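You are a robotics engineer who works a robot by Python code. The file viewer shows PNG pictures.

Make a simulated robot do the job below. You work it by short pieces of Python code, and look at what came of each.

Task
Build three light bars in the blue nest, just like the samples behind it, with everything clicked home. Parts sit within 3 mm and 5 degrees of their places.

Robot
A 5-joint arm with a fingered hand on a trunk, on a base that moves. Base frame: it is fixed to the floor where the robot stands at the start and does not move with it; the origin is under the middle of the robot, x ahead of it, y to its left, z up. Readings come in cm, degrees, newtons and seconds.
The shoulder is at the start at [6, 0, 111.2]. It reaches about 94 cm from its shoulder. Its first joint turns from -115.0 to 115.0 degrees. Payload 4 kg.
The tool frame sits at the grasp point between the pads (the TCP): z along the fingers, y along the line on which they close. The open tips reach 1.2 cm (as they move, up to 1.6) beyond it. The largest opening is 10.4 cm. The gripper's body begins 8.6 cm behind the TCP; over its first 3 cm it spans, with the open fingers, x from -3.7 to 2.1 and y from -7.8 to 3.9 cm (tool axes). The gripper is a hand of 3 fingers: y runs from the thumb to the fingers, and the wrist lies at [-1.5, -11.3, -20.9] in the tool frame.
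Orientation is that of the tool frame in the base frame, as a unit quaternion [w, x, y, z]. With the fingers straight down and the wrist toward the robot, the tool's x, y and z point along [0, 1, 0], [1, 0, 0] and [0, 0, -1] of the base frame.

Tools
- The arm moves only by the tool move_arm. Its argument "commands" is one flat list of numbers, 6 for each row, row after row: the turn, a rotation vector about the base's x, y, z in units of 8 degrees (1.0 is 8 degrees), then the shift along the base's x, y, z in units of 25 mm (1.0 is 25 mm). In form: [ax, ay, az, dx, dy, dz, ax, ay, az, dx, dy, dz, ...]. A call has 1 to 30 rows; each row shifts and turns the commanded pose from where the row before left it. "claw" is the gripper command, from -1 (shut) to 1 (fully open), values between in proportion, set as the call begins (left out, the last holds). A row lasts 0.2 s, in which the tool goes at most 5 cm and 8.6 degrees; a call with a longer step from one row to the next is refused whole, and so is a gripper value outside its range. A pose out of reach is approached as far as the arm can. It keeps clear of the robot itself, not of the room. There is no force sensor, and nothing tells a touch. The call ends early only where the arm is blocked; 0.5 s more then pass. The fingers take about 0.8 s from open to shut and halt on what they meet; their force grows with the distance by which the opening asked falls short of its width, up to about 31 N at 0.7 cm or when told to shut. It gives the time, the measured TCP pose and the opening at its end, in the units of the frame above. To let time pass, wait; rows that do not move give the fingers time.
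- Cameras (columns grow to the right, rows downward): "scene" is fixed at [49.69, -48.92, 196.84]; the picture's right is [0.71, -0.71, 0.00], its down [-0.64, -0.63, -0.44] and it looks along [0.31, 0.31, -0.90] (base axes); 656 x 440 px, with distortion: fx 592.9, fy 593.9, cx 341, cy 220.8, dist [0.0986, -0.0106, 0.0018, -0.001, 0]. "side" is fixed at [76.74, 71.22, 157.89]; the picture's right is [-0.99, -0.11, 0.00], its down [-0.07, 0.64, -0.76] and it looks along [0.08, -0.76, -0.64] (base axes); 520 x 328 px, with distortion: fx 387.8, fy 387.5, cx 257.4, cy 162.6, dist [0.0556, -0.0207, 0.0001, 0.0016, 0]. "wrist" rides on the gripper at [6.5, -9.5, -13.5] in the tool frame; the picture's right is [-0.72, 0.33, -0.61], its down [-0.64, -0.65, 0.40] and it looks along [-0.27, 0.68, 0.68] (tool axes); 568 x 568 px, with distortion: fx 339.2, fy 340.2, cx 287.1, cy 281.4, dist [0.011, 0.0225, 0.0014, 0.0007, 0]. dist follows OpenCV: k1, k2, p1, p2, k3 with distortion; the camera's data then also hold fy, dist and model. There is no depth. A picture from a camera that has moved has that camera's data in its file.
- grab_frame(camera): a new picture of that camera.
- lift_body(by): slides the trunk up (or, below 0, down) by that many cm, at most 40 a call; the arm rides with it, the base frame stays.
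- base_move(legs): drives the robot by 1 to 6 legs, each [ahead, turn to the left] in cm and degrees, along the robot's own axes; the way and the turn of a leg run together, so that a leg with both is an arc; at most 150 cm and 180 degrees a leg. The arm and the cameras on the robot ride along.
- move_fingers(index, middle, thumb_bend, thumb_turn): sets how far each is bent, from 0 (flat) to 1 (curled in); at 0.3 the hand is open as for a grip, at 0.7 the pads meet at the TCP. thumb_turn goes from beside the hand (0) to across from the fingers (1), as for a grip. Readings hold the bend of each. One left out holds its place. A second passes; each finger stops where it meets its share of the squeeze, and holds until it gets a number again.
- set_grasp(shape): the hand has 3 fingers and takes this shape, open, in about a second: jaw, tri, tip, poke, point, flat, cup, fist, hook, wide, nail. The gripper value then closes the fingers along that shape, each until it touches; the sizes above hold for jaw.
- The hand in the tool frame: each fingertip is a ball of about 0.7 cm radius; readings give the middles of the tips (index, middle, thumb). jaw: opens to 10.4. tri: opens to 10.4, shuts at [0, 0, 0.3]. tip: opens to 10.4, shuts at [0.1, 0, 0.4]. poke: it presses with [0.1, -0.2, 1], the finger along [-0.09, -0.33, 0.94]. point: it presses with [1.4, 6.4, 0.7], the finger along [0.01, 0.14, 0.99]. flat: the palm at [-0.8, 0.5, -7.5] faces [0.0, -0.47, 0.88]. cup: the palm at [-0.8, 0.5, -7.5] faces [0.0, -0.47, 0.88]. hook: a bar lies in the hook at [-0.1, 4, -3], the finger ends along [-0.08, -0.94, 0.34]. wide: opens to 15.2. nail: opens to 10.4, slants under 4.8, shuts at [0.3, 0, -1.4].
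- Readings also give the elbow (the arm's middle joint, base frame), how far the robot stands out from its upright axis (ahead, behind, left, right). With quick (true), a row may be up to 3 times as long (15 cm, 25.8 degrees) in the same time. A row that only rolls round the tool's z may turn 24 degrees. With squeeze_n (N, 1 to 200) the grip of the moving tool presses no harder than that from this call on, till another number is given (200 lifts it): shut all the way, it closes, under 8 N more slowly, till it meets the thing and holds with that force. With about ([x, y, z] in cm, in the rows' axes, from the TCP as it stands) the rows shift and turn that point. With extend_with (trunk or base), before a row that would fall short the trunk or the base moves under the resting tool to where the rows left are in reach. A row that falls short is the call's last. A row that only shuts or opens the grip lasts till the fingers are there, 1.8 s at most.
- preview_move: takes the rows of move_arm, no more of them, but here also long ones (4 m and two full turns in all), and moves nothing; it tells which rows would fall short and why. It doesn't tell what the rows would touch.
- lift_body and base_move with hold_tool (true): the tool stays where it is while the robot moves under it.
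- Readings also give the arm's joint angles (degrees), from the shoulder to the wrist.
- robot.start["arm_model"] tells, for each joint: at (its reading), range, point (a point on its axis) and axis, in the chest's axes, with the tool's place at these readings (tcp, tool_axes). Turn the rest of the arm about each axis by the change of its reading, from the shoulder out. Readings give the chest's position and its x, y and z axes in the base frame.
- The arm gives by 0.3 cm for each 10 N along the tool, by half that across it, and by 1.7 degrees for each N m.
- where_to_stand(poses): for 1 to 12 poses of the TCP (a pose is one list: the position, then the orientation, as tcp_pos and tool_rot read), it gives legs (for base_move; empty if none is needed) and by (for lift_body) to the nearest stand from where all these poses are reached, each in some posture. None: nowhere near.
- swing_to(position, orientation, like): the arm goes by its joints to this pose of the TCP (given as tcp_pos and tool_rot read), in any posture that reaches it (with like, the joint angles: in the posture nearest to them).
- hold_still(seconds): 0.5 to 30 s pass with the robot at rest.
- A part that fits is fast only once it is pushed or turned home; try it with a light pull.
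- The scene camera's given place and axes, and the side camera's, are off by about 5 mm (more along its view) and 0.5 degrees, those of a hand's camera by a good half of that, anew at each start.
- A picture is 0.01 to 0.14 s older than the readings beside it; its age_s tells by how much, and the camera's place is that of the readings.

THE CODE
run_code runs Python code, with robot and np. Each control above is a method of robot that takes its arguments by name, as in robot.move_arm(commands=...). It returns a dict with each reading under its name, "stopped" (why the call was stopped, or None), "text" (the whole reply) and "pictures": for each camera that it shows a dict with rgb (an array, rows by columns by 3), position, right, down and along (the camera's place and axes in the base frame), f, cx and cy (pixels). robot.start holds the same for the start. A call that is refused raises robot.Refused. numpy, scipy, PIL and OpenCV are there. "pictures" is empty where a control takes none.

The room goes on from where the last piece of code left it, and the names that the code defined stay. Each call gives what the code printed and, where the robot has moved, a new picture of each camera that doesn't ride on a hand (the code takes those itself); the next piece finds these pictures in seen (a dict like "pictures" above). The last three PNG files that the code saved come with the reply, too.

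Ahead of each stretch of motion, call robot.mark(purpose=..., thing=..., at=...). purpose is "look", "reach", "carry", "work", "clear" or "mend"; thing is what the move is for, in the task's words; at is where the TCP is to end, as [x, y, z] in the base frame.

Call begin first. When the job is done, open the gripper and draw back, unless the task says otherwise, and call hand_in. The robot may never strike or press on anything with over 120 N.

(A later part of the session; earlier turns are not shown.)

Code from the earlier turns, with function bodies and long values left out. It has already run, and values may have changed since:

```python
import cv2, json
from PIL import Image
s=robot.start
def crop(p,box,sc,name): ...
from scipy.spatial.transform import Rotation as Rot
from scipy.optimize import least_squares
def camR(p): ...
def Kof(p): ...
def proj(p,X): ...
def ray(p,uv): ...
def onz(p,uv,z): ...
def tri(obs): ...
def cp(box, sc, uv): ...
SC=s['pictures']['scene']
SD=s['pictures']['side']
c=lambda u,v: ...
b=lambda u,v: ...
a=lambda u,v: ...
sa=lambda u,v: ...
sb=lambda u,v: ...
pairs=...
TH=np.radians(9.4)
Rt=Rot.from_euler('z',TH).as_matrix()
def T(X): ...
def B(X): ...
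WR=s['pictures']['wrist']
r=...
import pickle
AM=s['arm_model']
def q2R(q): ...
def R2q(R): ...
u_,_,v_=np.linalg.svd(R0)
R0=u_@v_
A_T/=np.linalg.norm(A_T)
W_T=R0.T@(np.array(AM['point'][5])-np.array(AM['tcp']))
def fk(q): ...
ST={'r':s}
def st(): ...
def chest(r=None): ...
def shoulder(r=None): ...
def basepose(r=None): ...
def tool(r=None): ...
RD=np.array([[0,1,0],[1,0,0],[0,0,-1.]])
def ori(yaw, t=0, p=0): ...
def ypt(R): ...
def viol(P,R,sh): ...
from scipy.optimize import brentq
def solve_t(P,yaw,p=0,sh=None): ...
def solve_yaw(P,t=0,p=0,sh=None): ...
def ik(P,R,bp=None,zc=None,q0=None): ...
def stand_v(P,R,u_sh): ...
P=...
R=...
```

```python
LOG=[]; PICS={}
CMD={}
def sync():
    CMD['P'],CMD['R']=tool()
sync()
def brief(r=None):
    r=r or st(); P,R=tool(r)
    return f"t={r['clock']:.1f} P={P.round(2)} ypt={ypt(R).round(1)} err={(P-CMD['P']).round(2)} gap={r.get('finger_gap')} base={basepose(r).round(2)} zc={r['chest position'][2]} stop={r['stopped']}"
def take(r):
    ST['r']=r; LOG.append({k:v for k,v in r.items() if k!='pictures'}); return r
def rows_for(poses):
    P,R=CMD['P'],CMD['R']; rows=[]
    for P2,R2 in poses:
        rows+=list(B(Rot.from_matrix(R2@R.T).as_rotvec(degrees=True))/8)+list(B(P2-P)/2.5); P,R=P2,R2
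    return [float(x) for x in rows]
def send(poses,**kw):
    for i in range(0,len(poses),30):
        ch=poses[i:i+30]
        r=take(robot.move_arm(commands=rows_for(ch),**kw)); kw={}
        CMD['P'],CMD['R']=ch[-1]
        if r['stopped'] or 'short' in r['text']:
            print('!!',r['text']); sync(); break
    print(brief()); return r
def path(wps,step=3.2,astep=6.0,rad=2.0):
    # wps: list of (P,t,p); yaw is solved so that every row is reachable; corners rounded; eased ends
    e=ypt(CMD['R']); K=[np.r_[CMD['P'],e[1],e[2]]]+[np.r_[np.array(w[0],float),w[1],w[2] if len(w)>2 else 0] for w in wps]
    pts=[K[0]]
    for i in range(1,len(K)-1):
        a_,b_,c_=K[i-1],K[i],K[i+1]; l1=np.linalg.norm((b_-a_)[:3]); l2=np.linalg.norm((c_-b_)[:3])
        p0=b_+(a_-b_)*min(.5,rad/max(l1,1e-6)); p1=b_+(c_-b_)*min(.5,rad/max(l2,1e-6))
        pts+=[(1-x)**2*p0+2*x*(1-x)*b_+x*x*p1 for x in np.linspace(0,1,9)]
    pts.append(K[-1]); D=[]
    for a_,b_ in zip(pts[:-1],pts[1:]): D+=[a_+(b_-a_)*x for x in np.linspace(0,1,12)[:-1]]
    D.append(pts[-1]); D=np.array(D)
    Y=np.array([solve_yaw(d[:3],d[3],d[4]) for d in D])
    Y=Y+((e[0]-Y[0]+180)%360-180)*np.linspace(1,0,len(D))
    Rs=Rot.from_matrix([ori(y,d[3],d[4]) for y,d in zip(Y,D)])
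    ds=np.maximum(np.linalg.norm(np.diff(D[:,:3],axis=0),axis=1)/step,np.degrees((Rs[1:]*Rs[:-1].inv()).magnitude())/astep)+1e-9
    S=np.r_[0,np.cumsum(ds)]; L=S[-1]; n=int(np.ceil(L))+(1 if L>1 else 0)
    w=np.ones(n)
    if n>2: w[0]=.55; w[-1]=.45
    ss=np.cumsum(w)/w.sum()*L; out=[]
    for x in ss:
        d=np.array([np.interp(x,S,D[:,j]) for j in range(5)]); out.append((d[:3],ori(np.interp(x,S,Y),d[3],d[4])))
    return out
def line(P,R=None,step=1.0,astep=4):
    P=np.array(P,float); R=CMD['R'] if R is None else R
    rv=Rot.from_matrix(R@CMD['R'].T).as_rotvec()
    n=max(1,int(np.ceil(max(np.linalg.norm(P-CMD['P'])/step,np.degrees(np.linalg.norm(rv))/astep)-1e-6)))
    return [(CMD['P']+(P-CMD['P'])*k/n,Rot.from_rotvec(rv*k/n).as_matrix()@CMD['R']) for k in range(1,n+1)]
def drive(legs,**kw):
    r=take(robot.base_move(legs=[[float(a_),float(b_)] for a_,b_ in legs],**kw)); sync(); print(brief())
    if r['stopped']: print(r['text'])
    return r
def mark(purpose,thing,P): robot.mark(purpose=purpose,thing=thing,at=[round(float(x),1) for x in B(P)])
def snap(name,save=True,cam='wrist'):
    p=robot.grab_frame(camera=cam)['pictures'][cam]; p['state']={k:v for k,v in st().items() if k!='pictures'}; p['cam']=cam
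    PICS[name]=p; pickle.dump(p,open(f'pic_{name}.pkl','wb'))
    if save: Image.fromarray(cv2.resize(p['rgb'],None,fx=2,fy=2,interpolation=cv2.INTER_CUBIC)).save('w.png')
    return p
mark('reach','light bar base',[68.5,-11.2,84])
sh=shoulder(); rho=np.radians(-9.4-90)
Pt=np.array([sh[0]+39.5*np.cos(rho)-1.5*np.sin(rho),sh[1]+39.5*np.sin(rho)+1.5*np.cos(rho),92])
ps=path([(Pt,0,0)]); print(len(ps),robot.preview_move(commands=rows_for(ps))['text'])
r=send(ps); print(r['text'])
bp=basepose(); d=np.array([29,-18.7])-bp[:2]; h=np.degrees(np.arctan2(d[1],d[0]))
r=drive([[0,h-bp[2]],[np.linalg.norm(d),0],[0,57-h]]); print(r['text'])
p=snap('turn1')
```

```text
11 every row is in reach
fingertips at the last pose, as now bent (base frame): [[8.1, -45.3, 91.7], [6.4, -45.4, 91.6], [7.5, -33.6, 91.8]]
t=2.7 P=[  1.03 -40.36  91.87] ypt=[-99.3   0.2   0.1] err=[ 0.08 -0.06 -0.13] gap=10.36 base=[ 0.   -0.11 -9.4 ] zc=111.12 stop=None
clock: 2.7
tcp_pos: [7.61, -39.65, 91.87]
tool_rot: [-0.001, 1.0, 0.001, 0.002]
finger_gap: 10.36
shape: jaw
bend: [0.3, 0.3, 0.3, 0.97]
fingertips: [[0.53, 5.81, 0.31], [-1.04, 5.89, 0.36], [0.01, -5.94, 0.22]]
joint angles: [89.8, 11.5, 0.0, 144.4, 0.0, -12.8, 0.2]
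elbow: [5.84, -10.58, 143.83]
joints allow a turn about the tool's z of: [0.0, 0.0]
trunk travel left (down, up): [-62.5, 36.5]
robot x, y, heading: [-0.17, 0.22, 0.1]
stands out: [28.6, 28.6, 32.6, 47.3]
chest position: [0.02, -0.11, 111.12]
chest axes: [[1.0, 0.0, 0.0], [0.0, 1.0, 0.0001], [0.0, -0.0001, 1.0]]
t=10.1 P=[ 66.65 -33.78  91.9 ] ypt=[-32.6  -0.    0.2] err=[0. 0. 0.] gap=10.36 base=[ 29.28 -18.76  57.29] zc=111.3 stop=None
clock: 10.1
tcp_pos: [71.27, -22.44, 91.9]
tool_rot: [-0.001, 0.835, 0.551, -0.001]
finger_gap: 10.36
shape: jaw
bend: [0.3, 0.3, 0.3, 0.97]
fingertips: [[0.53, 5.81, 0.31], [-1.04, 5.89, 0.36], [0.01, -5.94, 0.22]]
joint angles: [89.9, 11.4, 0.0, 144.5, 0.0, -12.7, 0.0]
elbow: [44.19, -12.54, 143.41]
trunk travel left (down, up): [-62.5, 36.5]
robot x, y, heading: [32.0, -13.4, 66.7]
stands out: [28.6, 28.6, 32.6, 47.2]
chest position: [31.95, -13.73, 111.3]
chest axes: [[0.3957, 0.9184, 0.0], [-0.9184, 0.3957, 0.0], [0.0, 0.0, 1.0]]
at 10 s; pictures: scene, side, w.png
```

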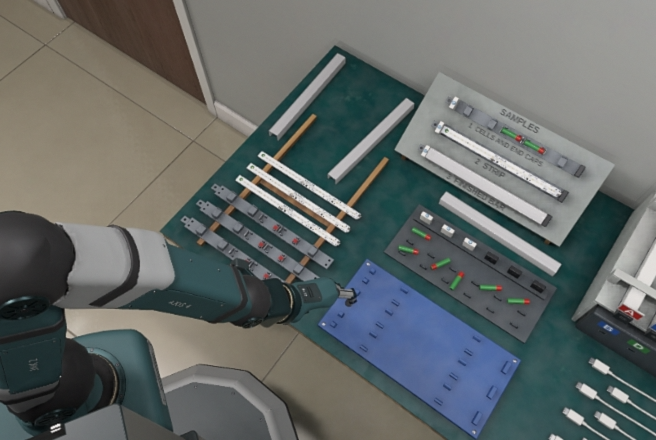

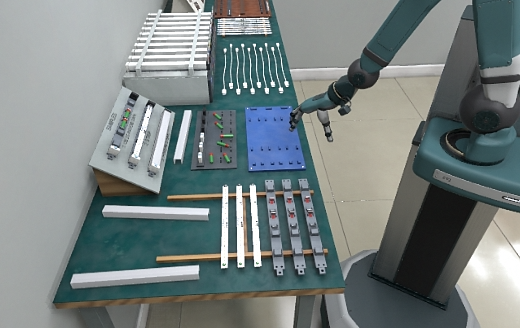

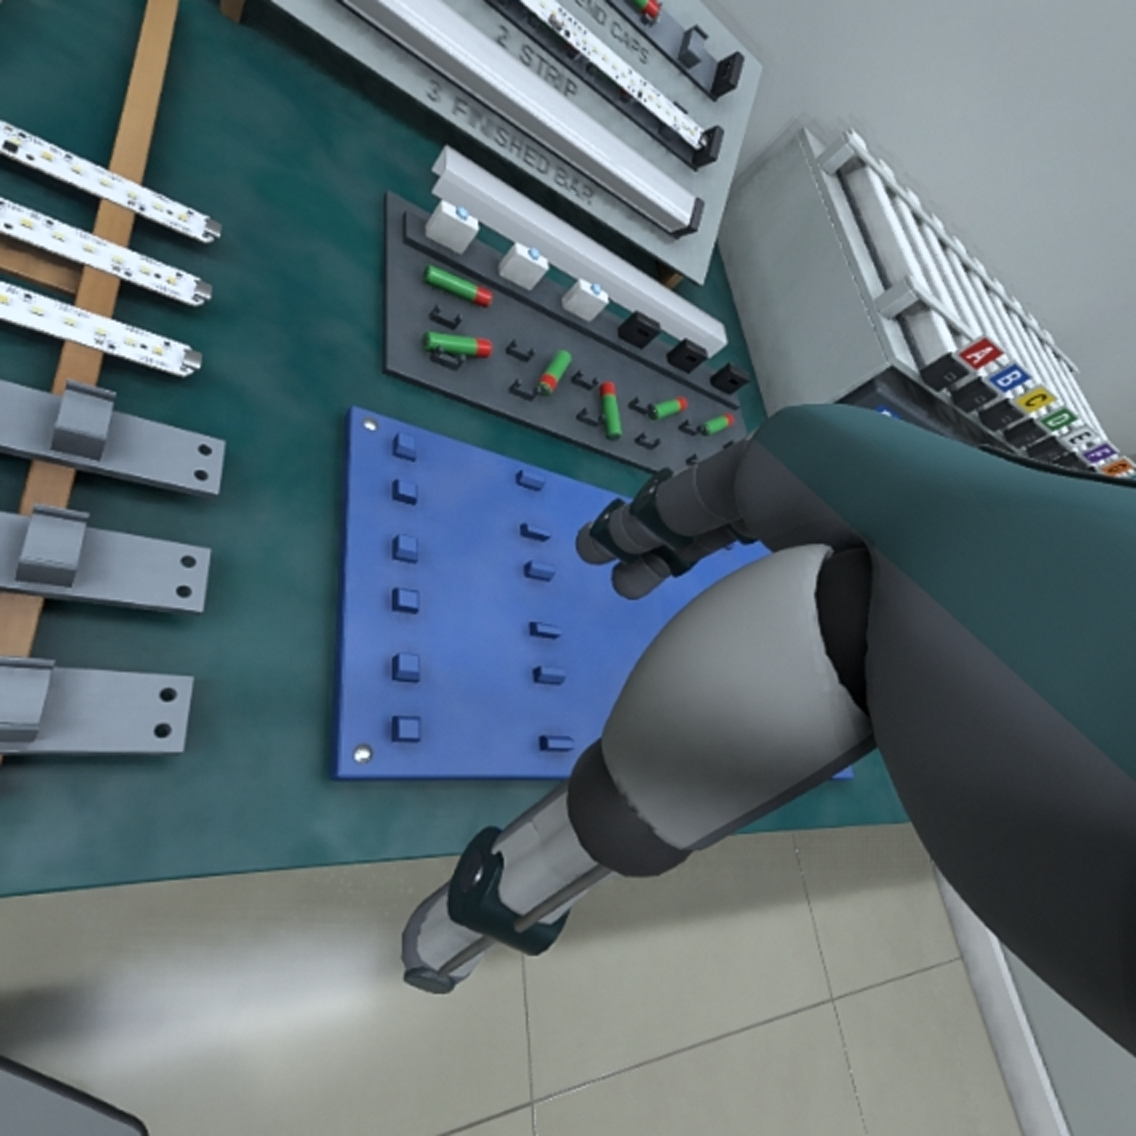

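```python
crop(p,(190,60,400,240),6,'a.png')
crop(p,(0,90,300,400),4,'b.png')
crop(p,(250,0,390,130),8,'c.png')
```

```text
at 10 s; pictures: a.png, b.png, c.png
```

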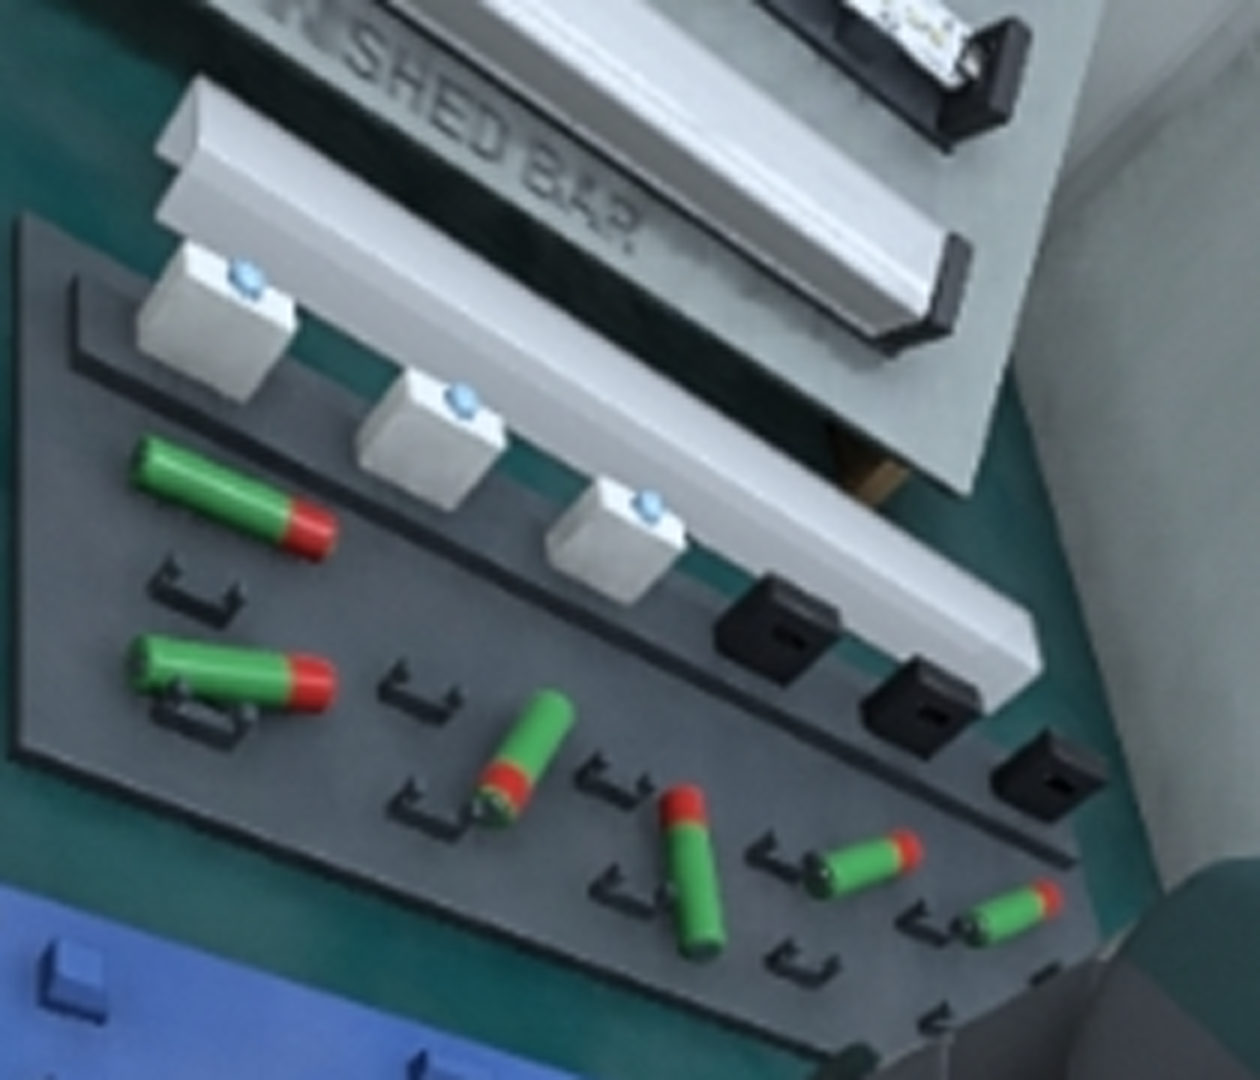

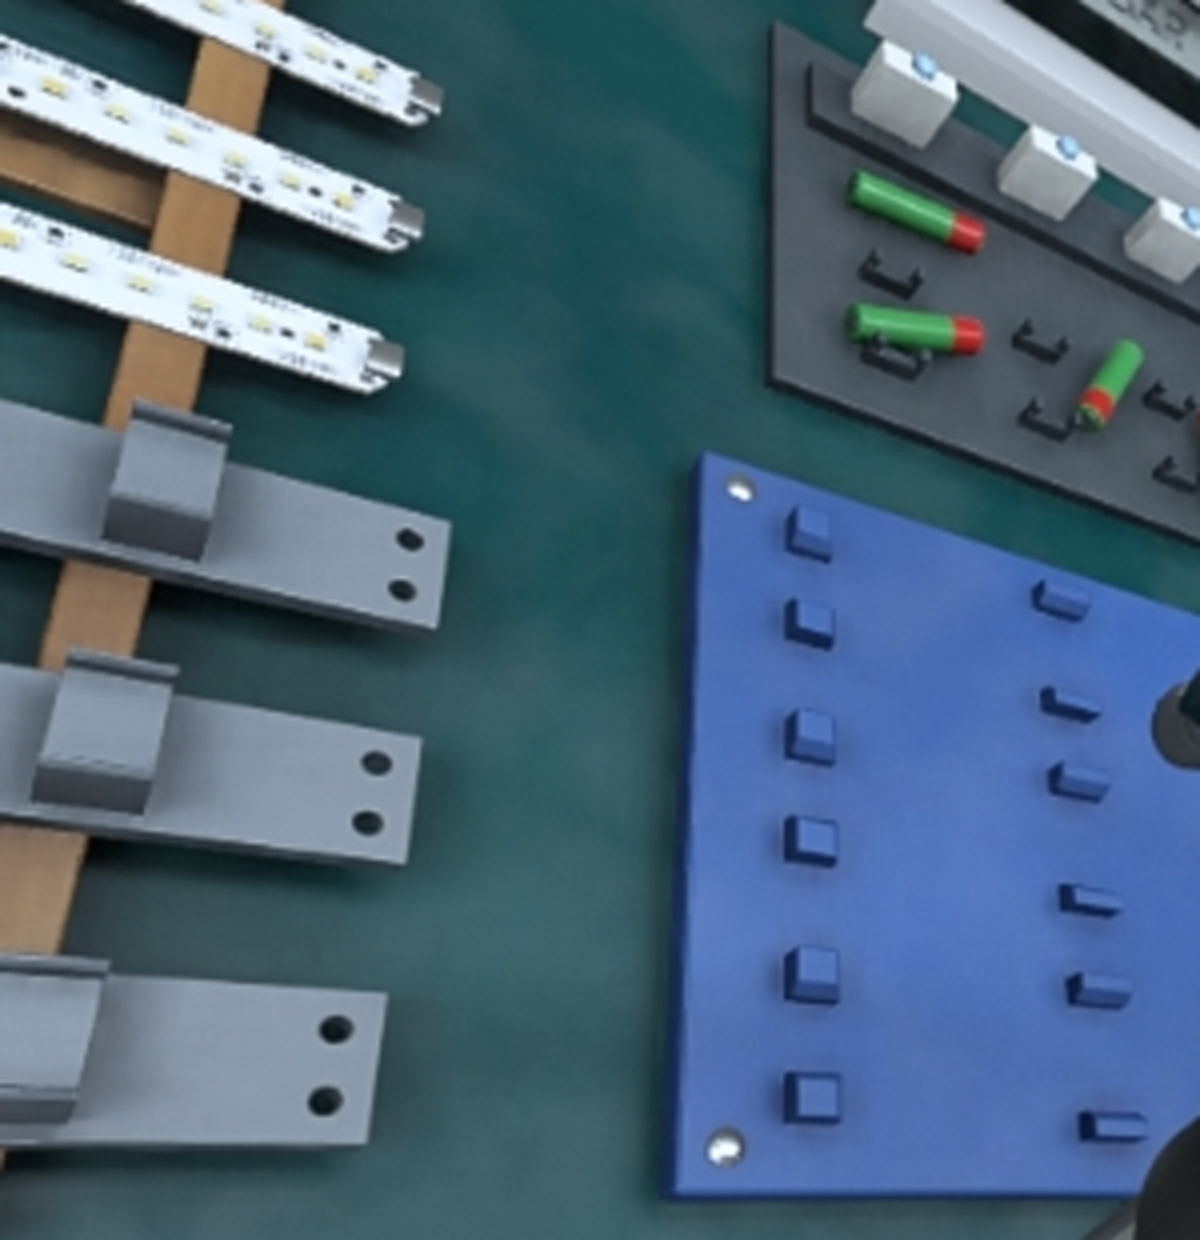

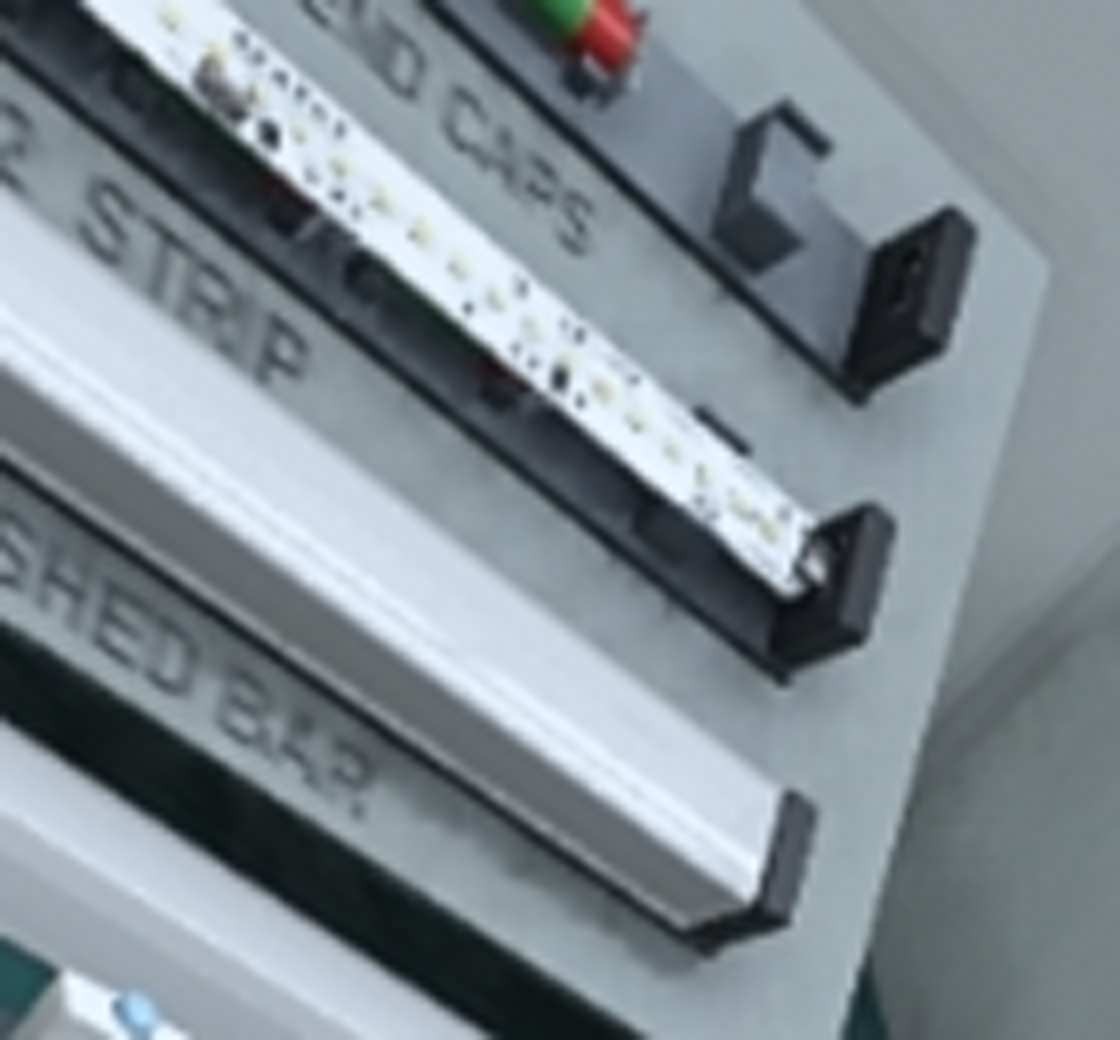

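```python
r=drive([[0,90-basepose()[2]]])
p=snap('rack1')
```

```text
t=12.0 P=[ 68.81 -11.34  91.98] ypt=[-0.3  0.   0.2] err=[0. 0. 0.] gap=10.36 base=[ 29.29 -18.78  89.71] zc=111.3 stop=None
at 12 s; pictures: scene, side, w.png
```

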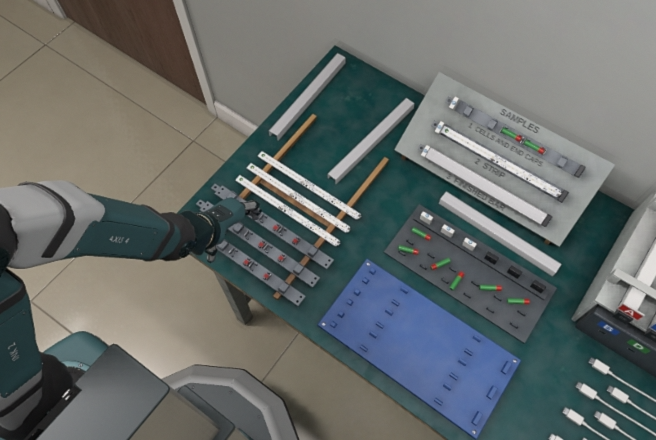

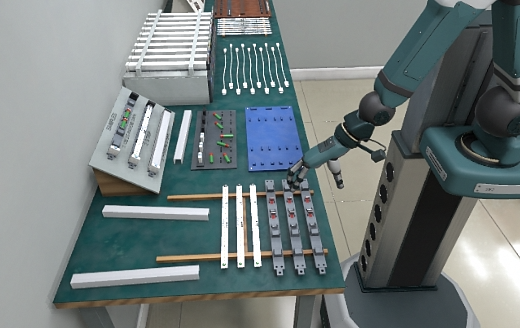

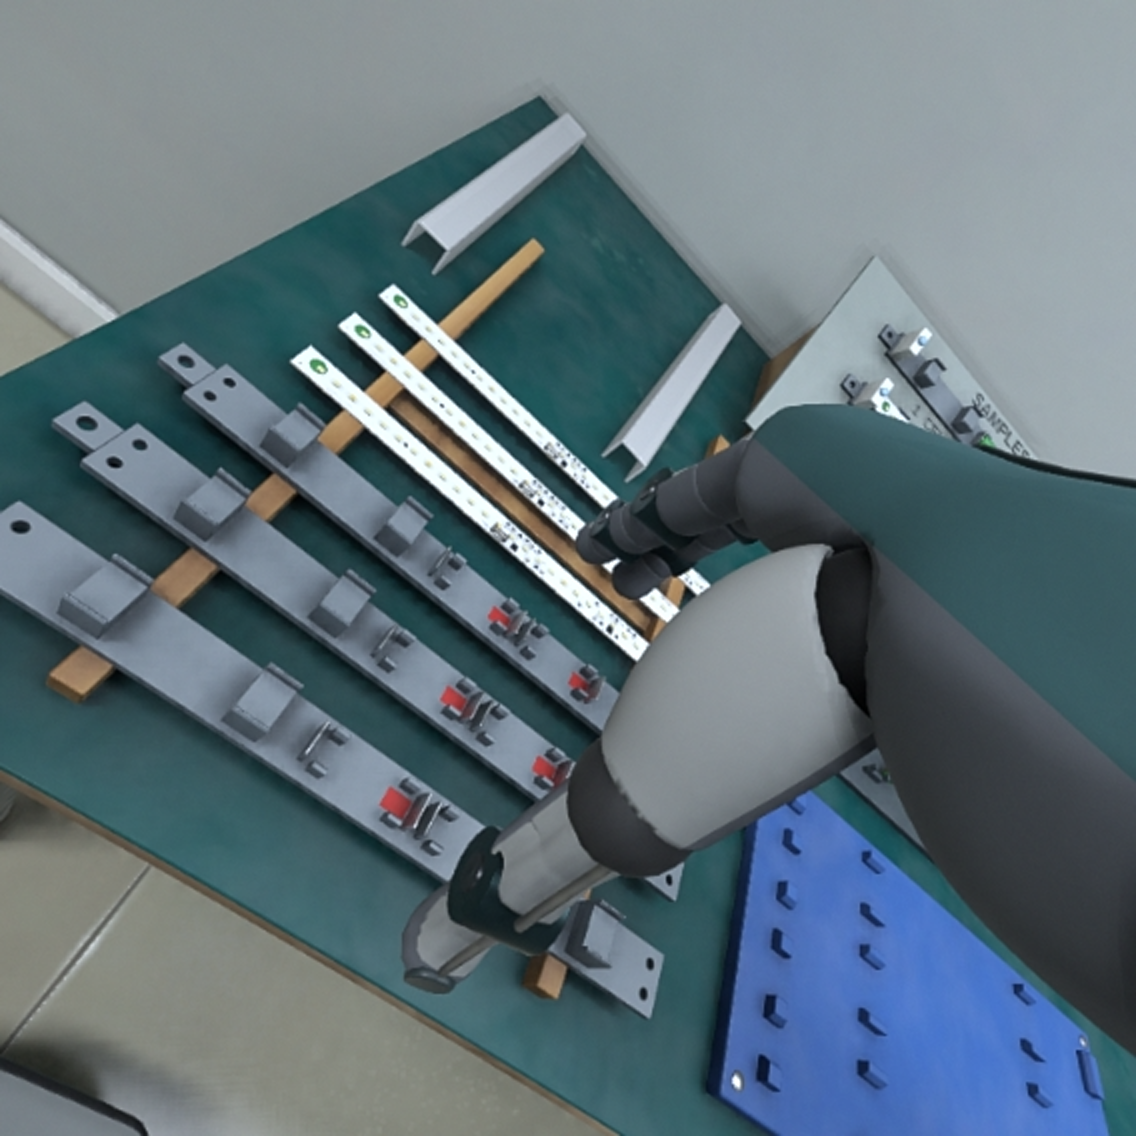

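```python
crop(p,(90,280,270,450),7,'a.png')
crop(p,(0,130,220,340),6,'b.png')
crop(p,(270,380,568,568),4,'c.png')
for k in ('turn1','rack1'):
    q=PICS[k]; P_=np.array(q['state']['tcp_pos']); R_=q2R(q['state']['tool_rot'])
    print(R_.T@(q['position']-P_),(camR(q)@R_).round(3).tolist())
q=WR; P_=np.array(s['tcp_pos']); R_=q2R(s['tool_rot']); print(R_.T@(q['position']-P_),(camR(q)@R_).round(3).tolist())
print(repr(p['position'].tolist()),p['right'].tolist())
```

```text
[  6.54  -9.5  -13.57] [[-0.72, 0.326, -0.613], [-0.64, -0.653, 0.405], [-0.268, 0.684, 0.679]]
[  6.34  -9.34 -13.48] [[-0.719, 0.327, -0.613], [-0.641, -0.652, 0.404], [-0.267, 0.684, 0.679]]
[  6.56  -9.42 -13.49] [[-0.721, 0.328, -0.611], [-0.64, -0.654, 0.404], [-0.267, 0.681, 0.681]]
[59.55, 4.84, 105.49] [0.4383, -0.6583, 0.612]
at 12 s; pictures: a.png, b.png, c.png
```

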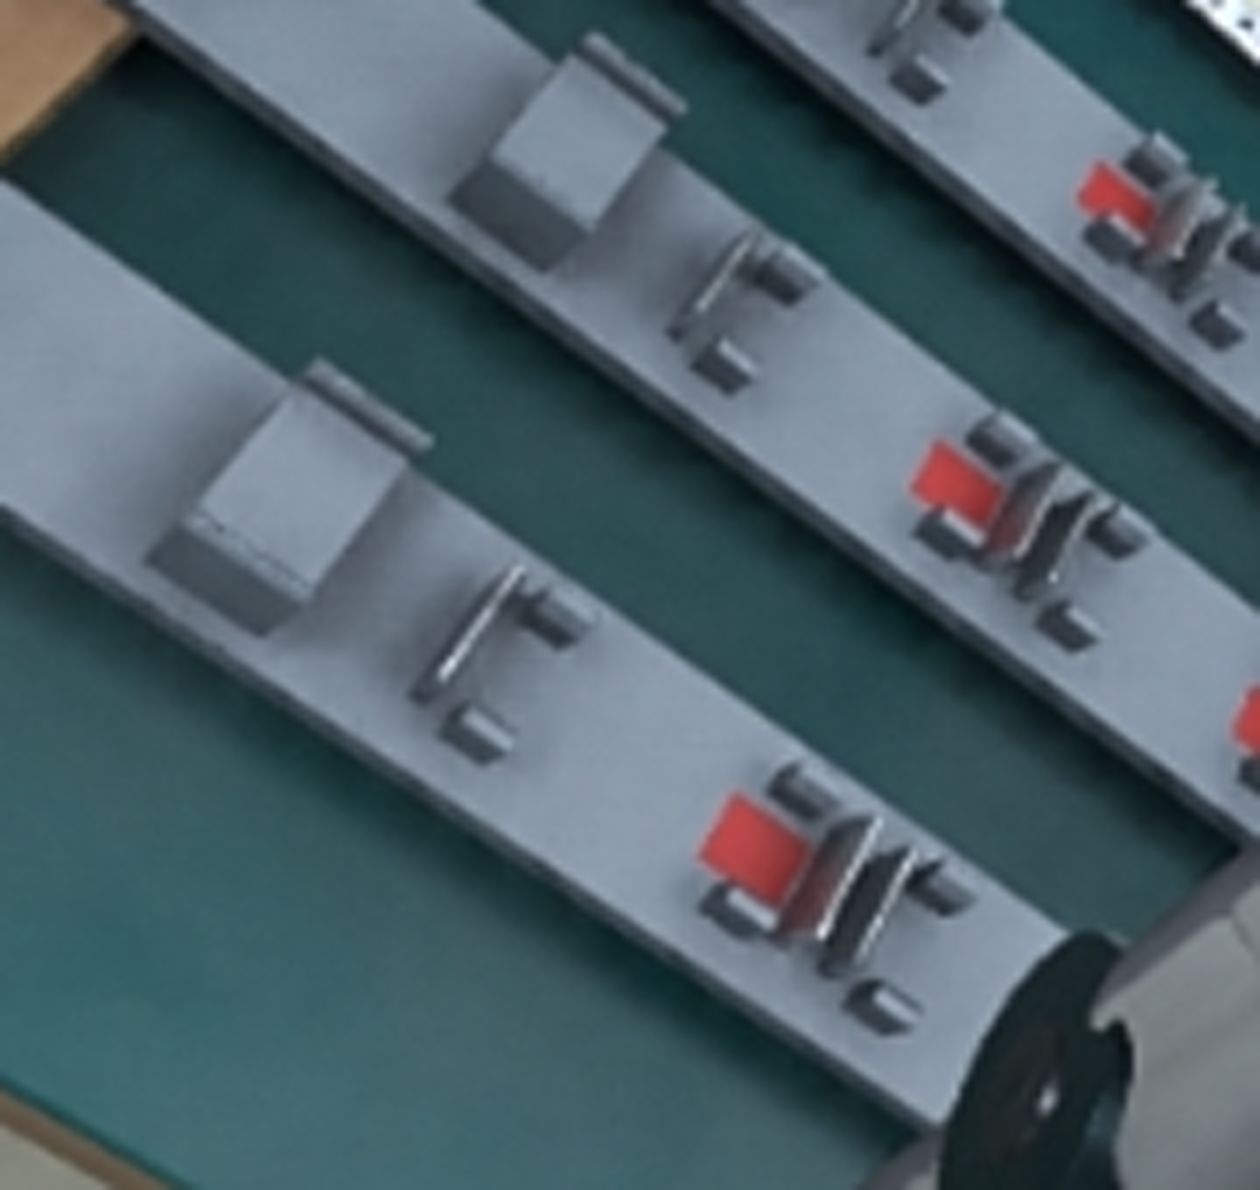

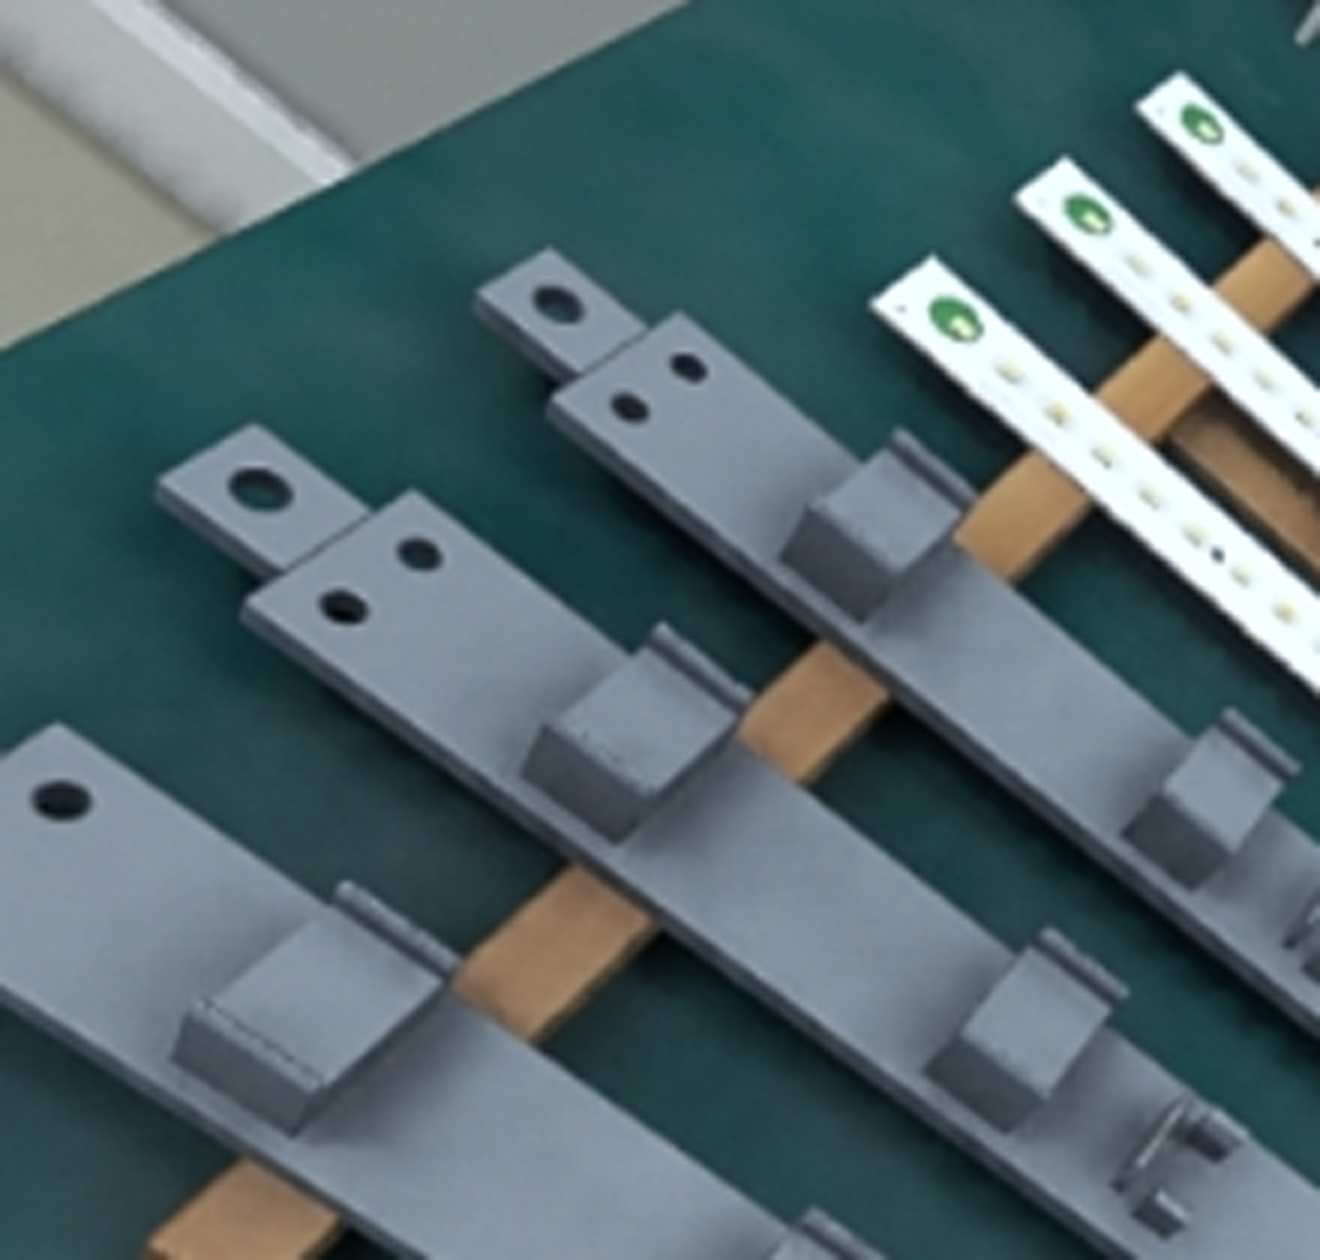

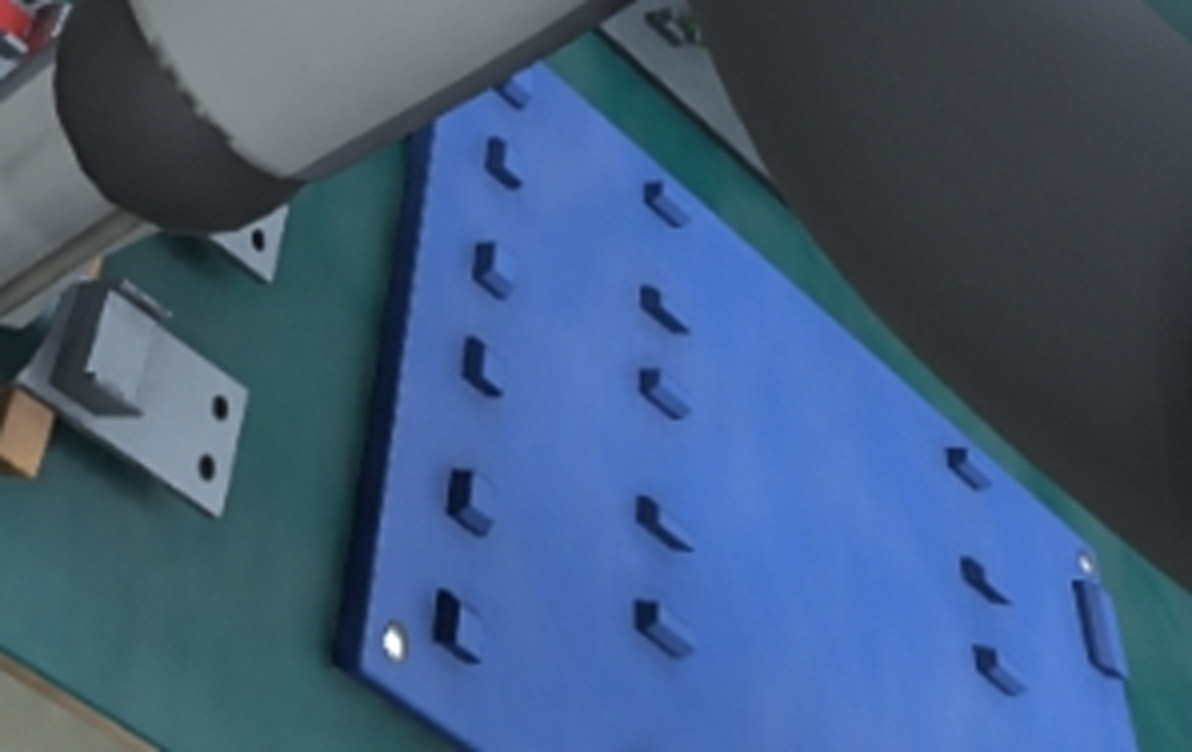

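```python
PICS['scene0']=dict(SC,cam='scene'); PICS['side0']=dict(SD,cam='side')
def blob(name,uv,r=4,sign=-1,ch=None):
    im=PICS[name]['rgb'].astype(float); g=im.mean(2) if ch is None else im@np.array(ch)
    uv=np.array(uv,float)
    for it in range(4):
        x0,y0=int(round(uv[0])),int(round(uv[1])); n=int(r+2)
        ys,xs=np.mgrid[y0-n:y0+n+1,x0-n:x0+n+1]; ok=(xs>=0)&(ys>=0)&(xs<g.shape[1])&(ys<g.shape[0])
        w=g[np.clip(ys,0,g.shape[0]-1),np.clip(xs,0,g.shape[1]-1)]*sign; d=np.hypot(xs-uv[0],ys-uv[1])
        bg=np.median(w[(d>r-.7)&(d<r+1)&ok]); pk=w[d<r].max(); m=np.clip((w-bg)/(pk-bg)-.25,0,.5)*(d<=r)*ok
        uv=np.array([(m*xs).sum(),(m*ys).sum()])/m.sum()
    return uv
OBS={}
def ob(pic,pt,uv,sig=.5): OBS[(pic,pt)]=(np.array(uv,float),sig)
w2=lambda u,v:cp((0,0),2,(u,v))
tb=lambda u,v:cp((0,90),4,(u,v)); ta=lambda u,v:cp((190,60),6,(u,v))
rb=lambda u,v:cp((0,130),6,(u,v)); rc=lambda u,v:cp((270,380),4,(u,v)); ra=lambda u,v:cp((90,280),7,(u,v))
# screws
for k,n in (('nest FL','sFL'),('nest NL','sNL'),('nest FR','sFR'),('nest NR','sNR')):
    ob('scene0',n,blob('scene0',pairs[k][0],3,1,[1,0,0]),.25); ob('side0',n,blob('side0',pairs[k][1],2.5,1,[1,0,0]),.25)
ob('turn1','sFL',tb(741,489)); ob('turn1','sNL',tb(726,1148)); ob('rack1','sNL',rc(394,641)); ob('rack1','sFR',rc(1085,562))
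# holes
H={'b1Rn':(b(687,907),sb(1278,79),tb(325,1101),rc(207,467)),'b1Rf':(b(705,884),sb(1256,80),tb(336,1028),rc(221,407)),
'b2Rn':(b(760,815),None,tb(367,822),rc(258,240)),'b2Rf':(b(776,792),None,tb(376,762),None),
'b3Rn':(b(830,724),None,tb(402,590),None),'b3Rf':(b(846,702),None,tb(409,540),None),
'b1Lf':(b(161,507),sb(1344,499),None,rb(62,800)),'b2Ln':(b(220,443),sb(1263,502),None,rb(344,607)),'b2Lf':(b(239,425),sb(1238,504),None,rb(420,553)),
'b3Ln':(b(294,363),sb(1158,508),None,rb(630,407)),'b3Lf':(b(313,345),sb(1133,509),None,rb(688,367)),
'b2T':(b(202,415),sb(1256,533),None,rb(261,489)),'b3T':(b(276,336),sb(1150,538),None,rb(558,304))}
for n,L in H.items():
    for pic,uv,r_ in zip(('scene0','side0','turn1','rack1'),L,(2.2,2,6,6.5)):
        if uv is None or (pic=='side0' and 'R' in n): continue
        if pic=='rack1' and 'R' in n: r_=4.5
        u2=blob(pic,uv,r_); ob(pic,n,u2,.3)
        if np.linalg.norm(u2-uv)>.8: print('moved',pic,n,u2-uv)
for n,k,uv in (('s1','s1 dot',rb(956,318)),('s2','s2 dot',rb(1088,214)),('s3','s3 dot',rb(1201,124))):
    ob('scene0',n,pairs[k][0],.5); ob('side0',n,pairs[k][1],.5); ob('rack1',n,uv,.5)
for n,uv in (('w1',ta(246,277)),('w2',ta(461,399)),('w3',ta(648,505))):
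    ob('scene0',n,pairs[n][0],.5); ob('side0',n,pairs[n][1],.7); ob('turn1',n,uv,.5)
ob('scene0','tFL',(335,46),.8); ob('side0','tFL',sb(17,688),.8); ob('rack1','tFL',w2(541,96),.8)
ob('scene0','trNL',c(370,308),.7); ob('side0','trNL',sa(942,527),.7); ob('turn1','trNL',ta(20,745),.7)
ob('scene0','trFL',c(547,72),.7); ob('side0','trFL',sa(667,537),.7); ob('turn1','trFL',ta(25,212),.7)
ob('scene0','smFL',a(299,62),.7); ob('side0','smFL',sa(55,505),.7); ob('rack1','smFL',w2(877,256),.7)
ob('scene0','smFR',a(1173,523),.7); ob('side0','smFR',sa(255,40),.7); ob('turn1','smFR',w2(762,66),.7)
ob('scene0','smNR',a(897,932),.7); ob('side0','smNR',sa(571,199),.7); ob('turn1','smNR',ta(970,490),.7)
# nominal mount
C0=np.array([6.5,-9.5,-13.5]); M0=np.mean([camR(q)@q2R(q['state']['tool_rot']) for q in (PICS['turn1'],PICS['rack1'])]+[camR(WR)@q2R(s['tool_rot'])],0)
u_,_,v_=np.linalg.svd(M0); M0=u_@v_
def toolpose(name):   # table frame; mean of the reading and the picture's own pose
    q=PICS[name]; P1,R1=tool(q['state']); R2=Rt.T@camR(q).T@M0
    Rm=Rot.from_matrix([R1,R2]).mean().as_matrix(); P2=T(q['position'])-Rm@C0
    return (P1+P2)/2,Rm
CAL={'wrist':np.zeros(6),'scene':np.zeros(6),'side':np.zeros(6)}; ADJ={}; _tp={}
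def cam(name,cal=None,adj=None,frame='table'):
    q=PICS[name]; k=q['cam']; x=(cal or CAL)[k]; o={a_:q[a_] for a_ in ('f','fy','cx','cy','dist','rgb')}
    dR=Rot.from_rotvec(np.radians(x[3:])).as_matrix()
    if k=='wrist':
        if frame=='tool': P_,R_=np.zeros(3),np.eye(3)
        else:
            if name not in _tp: _tp[name]=toolpose(name)
            P_,R_=_tp[name]; y=(ADJ if adj is None else adj).get(name,np.zeros(6)); P_=P_+y[:3]; R_=Rot.from_rotvec(np.radians(y[3:])).as_matrix()@R_
        o['position']=P_+R_@(C0+x[:3]); Rc=dR@M0@R_.T
    else:
        o['position']=T(q['position'])+x[:3]; Rc=dR@camR(q)@Rt
    o['right'],o['down'],o['along']=Rc; return o
PT={}; TOBS=[]; LEVEL=[['sFL','sNL','sFR','sNR'],[n for n in H if 'T' not in n]]
def bundle(verbose=True):
    names=sorted({k[1] for k in OBS}); pics=sorted({k[0] for k in OBS}); wp=[k for k in pics if PICS[k]['cam']=='wrist']
    names=[n for n in names if sum(k[1]==n for k in OBS)>1]
    for n in names:
        if n not in PT: PT[n]=tri([(cam(k[0]),v[0]) for k,v in OBS.items() if k[1]==n])[0]
    x0=np.r_[CAL['wrist'],CAL['scene'],CAL['side'],np.ravel([ADJ.get(k,np.zeros(6)) for k in wp]),np.ravel([PT[n] for n in names])]
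    byp={k:[(names.index(kk[1]),v) for kk,v in OBS.items() if kk[0]==k and kk[1] in names] for k in pics}
    def un(x): return dict(wrist=x[:6],scene=x[6:12],side=x[12:18]),{k:x[18+6*i:24+6*i] for i,k in enumerate(wp)},x[18+6*len(wp):].reshape(-1,3)
    def f(x):
        cal,adj,X=un(x); r_=[cal['wrist']/([.25]*3+[.25]*3),cal['scene']/([.6]*3+[.5]*3),cal['side']/([.6]*3+[.5]*3)]+[adj[k]/([.045]*3+[.1]*3) for k in wp]
        for k in pics:
            if byp[k]: r_.append(((proj(cam(k,cal,adj),X[[i for i,v in byp[k]]])-np.array([v[0] for i,v in byp[k]]))/np.array([v[1] for i,v in byp[k]])[:,None]).ravel())
        for g in LEVEL:
            z=X[[names.index(n) for n in g if n in names],2]; r_.append((z-z.mean())/.02)
        for Xt,uv,sg in TOBS: r_.append((proj(cam(wp[0],cal,adj,'tool'),Xt)[0]-uv)/sg)
        return np.concatenate(r_)
    o=least_squares(f,x0,loss='soft_l1',f_scale=2); cal,adj,X=un(o.x); CAL.update(cal); ADJ.update(adj); PT.update(dict(zip(names,X)))
    cov=np.linalg.inv(o.jac.T@o.jac); print('rms',np.sqrt(np.mean(o.fun**2)),'wrist sd',np.sqrt(np.diag(cov))[:6]); print(CAL)
    if verbose:
        print(ADJ)
        for n in names: print(n,PT[n],{k[0]:(proj(cam(k[0]),PT[n])[0]-v[0]).round(1).tolist() for k,v in OBS.items() if k[1]==n})
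bundle()
q=cam('rack1',frame='tool'); tips=np.array(st()['fingertips']); uv=proj(q,tips); print(uv)
def overlay(name,pts=(),lines=(),box=None,sc=4,out='o.png',frame='table',balls=()):
    q=cam(name,frame=frame); im=q['rgb']; box=box or (0,0,im.shape[1],im.shape[0]); x0,y0,x1,y1=box
    c_=cv2.resize(im[y0:y1,x0:x1],None,fx=sc,fy=sc,interpolation=cv2.INTER_CUBIC)
    to=lambda X:((proj(q,X)-[x0,y0]+.5)*sc-.5)
    for L in lines:
        L=np.array(L,float); L=np.concatenate([np.linspace(a_,b_,8) for a_,b_ in zip(L[:-1],L[1:])])
        cv2.polylines(c_,[np.round(to(L)*16).astype(np.int32)],False,(255,255,0),1,cv2.LINE_AA,4)
    for X in pts: cv2.circle(c_,tuple(np.round(to(X)[0]*16).astype(int).tolist()),40,(255,0,255),-1,cv2.LINE_AA,4)
    for X,r_ in balls:
        d=np.array(X)-q['position']; D=np.linalg.norm(d); d/=D; e1=np.cross(d,[.1,.2,1]); e1/=np.linalg.norm(e1); e2=np.cross(d,e1)
        L=[X+r_*(np.cos(t_)*e1+np.sin(t_)*e2) for t_ in np.linspace(0,6.283,40)]
        cv2.polylines(c_,[np.round(to(L)*16).astype(np.int32)],False,(0,255,255),1,cv2.LINE_AA,4)
    Image.fromarray(c_).save(out)
overlay('rack1',pts=tips,balls=[(t_,.7) for t_ in tips],box=(180,230,380,510),sc=4,frame='tool')
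```

```text
rms 0.2506318668348258 wrist sd [0.14 0.16 0.23 0.16 0.15 0.15]
{'wrist': array([ 0.05,  0.05,  0.01,  0.05, -0.06,  0.09]), 'scene': array([ 0.15, -0.38, -0.02, -0.1 , -0.27,  0.34]), 'side': array([-0.07, -0.35,  0.06, -0.03, -0.13, -0.02])}
{'rack1': array([ 0.  ,  0.01,  0.  , -0.03, -0.01,  0.04]), 'turn1': array([-0.01, -0.  , -0.  ,  0.01,  0.01, -0.04])}
b1Lf [69.69  2.86 79.58] {'scene0': [-0.0, -0.1], 'side0': [-0.2, 0.0], 'rack1': [-0.0, 0.1]}
b1Rf [ 69.7  -26.94  79.58] {'scene0': [-0.1, 0.0], 'turn1': [0.0, 0.0], 'rack1': [-0.0, -0.0]}
b1Rn [ 68.5  -26.94  79.58] {'scene0': [-0.0, 0.1], 'turn1': [0.0, 0.0], 'rack1': [-0.0, -0.1]}
b2Lf [74.69  2.86 79.58] {'scene0': [-0.2, -0.0], 'side0': [-0.0, 0.0], 'rack1': [0.0, 0.0]}
b2Ln [73.48  2.86 79.58] {'scene0': [0.1, -0.1], 'side0': [-0.0, 0.1], 'rack1': [-0.0, 0.1]}
b2Rf [ 74.69 -26.93  79.58] {'scene0': [0.0, 0.1], 'turn1': [-0.0, -0.0]}
b2Rn [ 73.49 -26.93  79.58] {'scene0': [-0.1, -0.1], 'turn1': [-0.0, 0.0], 'rack1': [0.1, -0.0]}
b2T [74.1   4.47 79.57] {'scene0': [0.1, 0.1], 'side0': [0.0, 0.0], 'rack1': [-0.0, -0.0]}
b3Lf [79.69  2.86 79.58] {'scene0': [-0.1, -0.0], 'side0': [0.1, -0.0], 'rack1': [0.1, -0.0]}
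b3Ln [78.48  2.87 79.58] {'scene0': [0.0, -0.1], 'side0': [0.1, -0.1], 'rack1': [-0.0, 0.0]}
b3Rf [ 79.68 -26.92  79.58] {'scene0': [-0.0, 0.1], 'turn1': [-0.0, -0.1]}
b3Rn [ 78.48 -26.92  79.58] {'scene0': [-0.0, -0.1], 'turn1': [0.0, 0.0]}
b3T [79.11  4.48 79.54] {'scene0': [0.1, 0.1], 'side0': [-0.0, -0.0], 'rack1': [-0.0, -0.0]}
s1 [84.21  1.29 79.19] {'scene0': [0.2, 0.1], 'side0': [-0.1, -0.2], 'rack1': [-0.1, -0.1]}
s2 [88.23  1.29 79.15] {'scene0': [0.2, -0.0], 'side0': [0.2, 0.1], 'rack1': [-0.0, -0.1]}
s3 [92.17  1.29 79.18] {'scene0': [0.0, 0.0], 'side0': [-0.0, -0.0], 'rack1': [-0.0, -0.0]}
sFL [ 84.13 -34.01  78.87] {'scene0': [0.1, 0.1], 'side0': [0.0, 0.1], 'turn1': [-0.1, -0.1]}
sFR [ 84.16 -68.87  78.87] {'scene0': [-0.0, -0.0], 'side0': [-0.0, 0.0], 'rack1': [0.1, 0.0]}
sNL [ 68.   -34.04  78.86] {'scene0': [0.1, -0.1], 'side0': [0.1, -0.3], 'turn1': [-0.1, 0.1], 'rack1': [-0.0, 0.0]}
sNR [ 68.01 -68.92  78.87] {'scene0': [0.1, -0.0], 'side0': [0.1, 0.2]}
smFL [127.09 -23.18  91.63] {'scene0': [-0.1, -0.1], 'side0': [-0.0, 0.1], 'rack1': [0.1, 0.1]}
smFR [127.17 -64.77  91.51] {'scene0': [-0.0, 0.2], 'side0': [-0.1, -0.1], 'turn1': [-0.1, -0.1]}
smNR [110.87 -64.8   80.33] {'scene0': [-0.2, -0.3], 'side0': [-0.3, -0.2], 'turn1': [0.1, 0.3]}
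tFL [129.99   7.83  77.69] {'scene0': [0.1, -0.5], 'side0': [0.1, -0.2], 'rack1': [-0.3, 0.1]}
trFL [102.99 -35.07  78.37] {'scene0': [-0.1, 0.2], 'side0': [-0.2, -0.1], 'turn1': [-0.0, -0.0]}
trNL [ 88.66 -35.06  78.33] {'scene0': [-0.1, 0.4], 'side0': [-0.1, 0.1], 'turn1': [-0.0, -0.2]}
w1 [100.15 -38.48  81.41] {'scene0': [-0.1, 0.1], 'side0': [-0.2, 0.2], 'turn1': [0.1, -0.0]}
w2 [100.14 -43.85  81.39] {'scene0': [-0.1, -0.2], 'side0': [-0.1, -0.1], 'turn1': [0.0, 0.1]}
w3 [100.06 -49.21  81.43] {'scene0': [-0.1, -0.2], 'side0': [-0.2, -0.1], 'turn1': [0.1, 0.2]}
[[300.58 272.65]
 [317.66 287.99]
 [222.01 470.42]]
at 12 s; pictures: o.png
```

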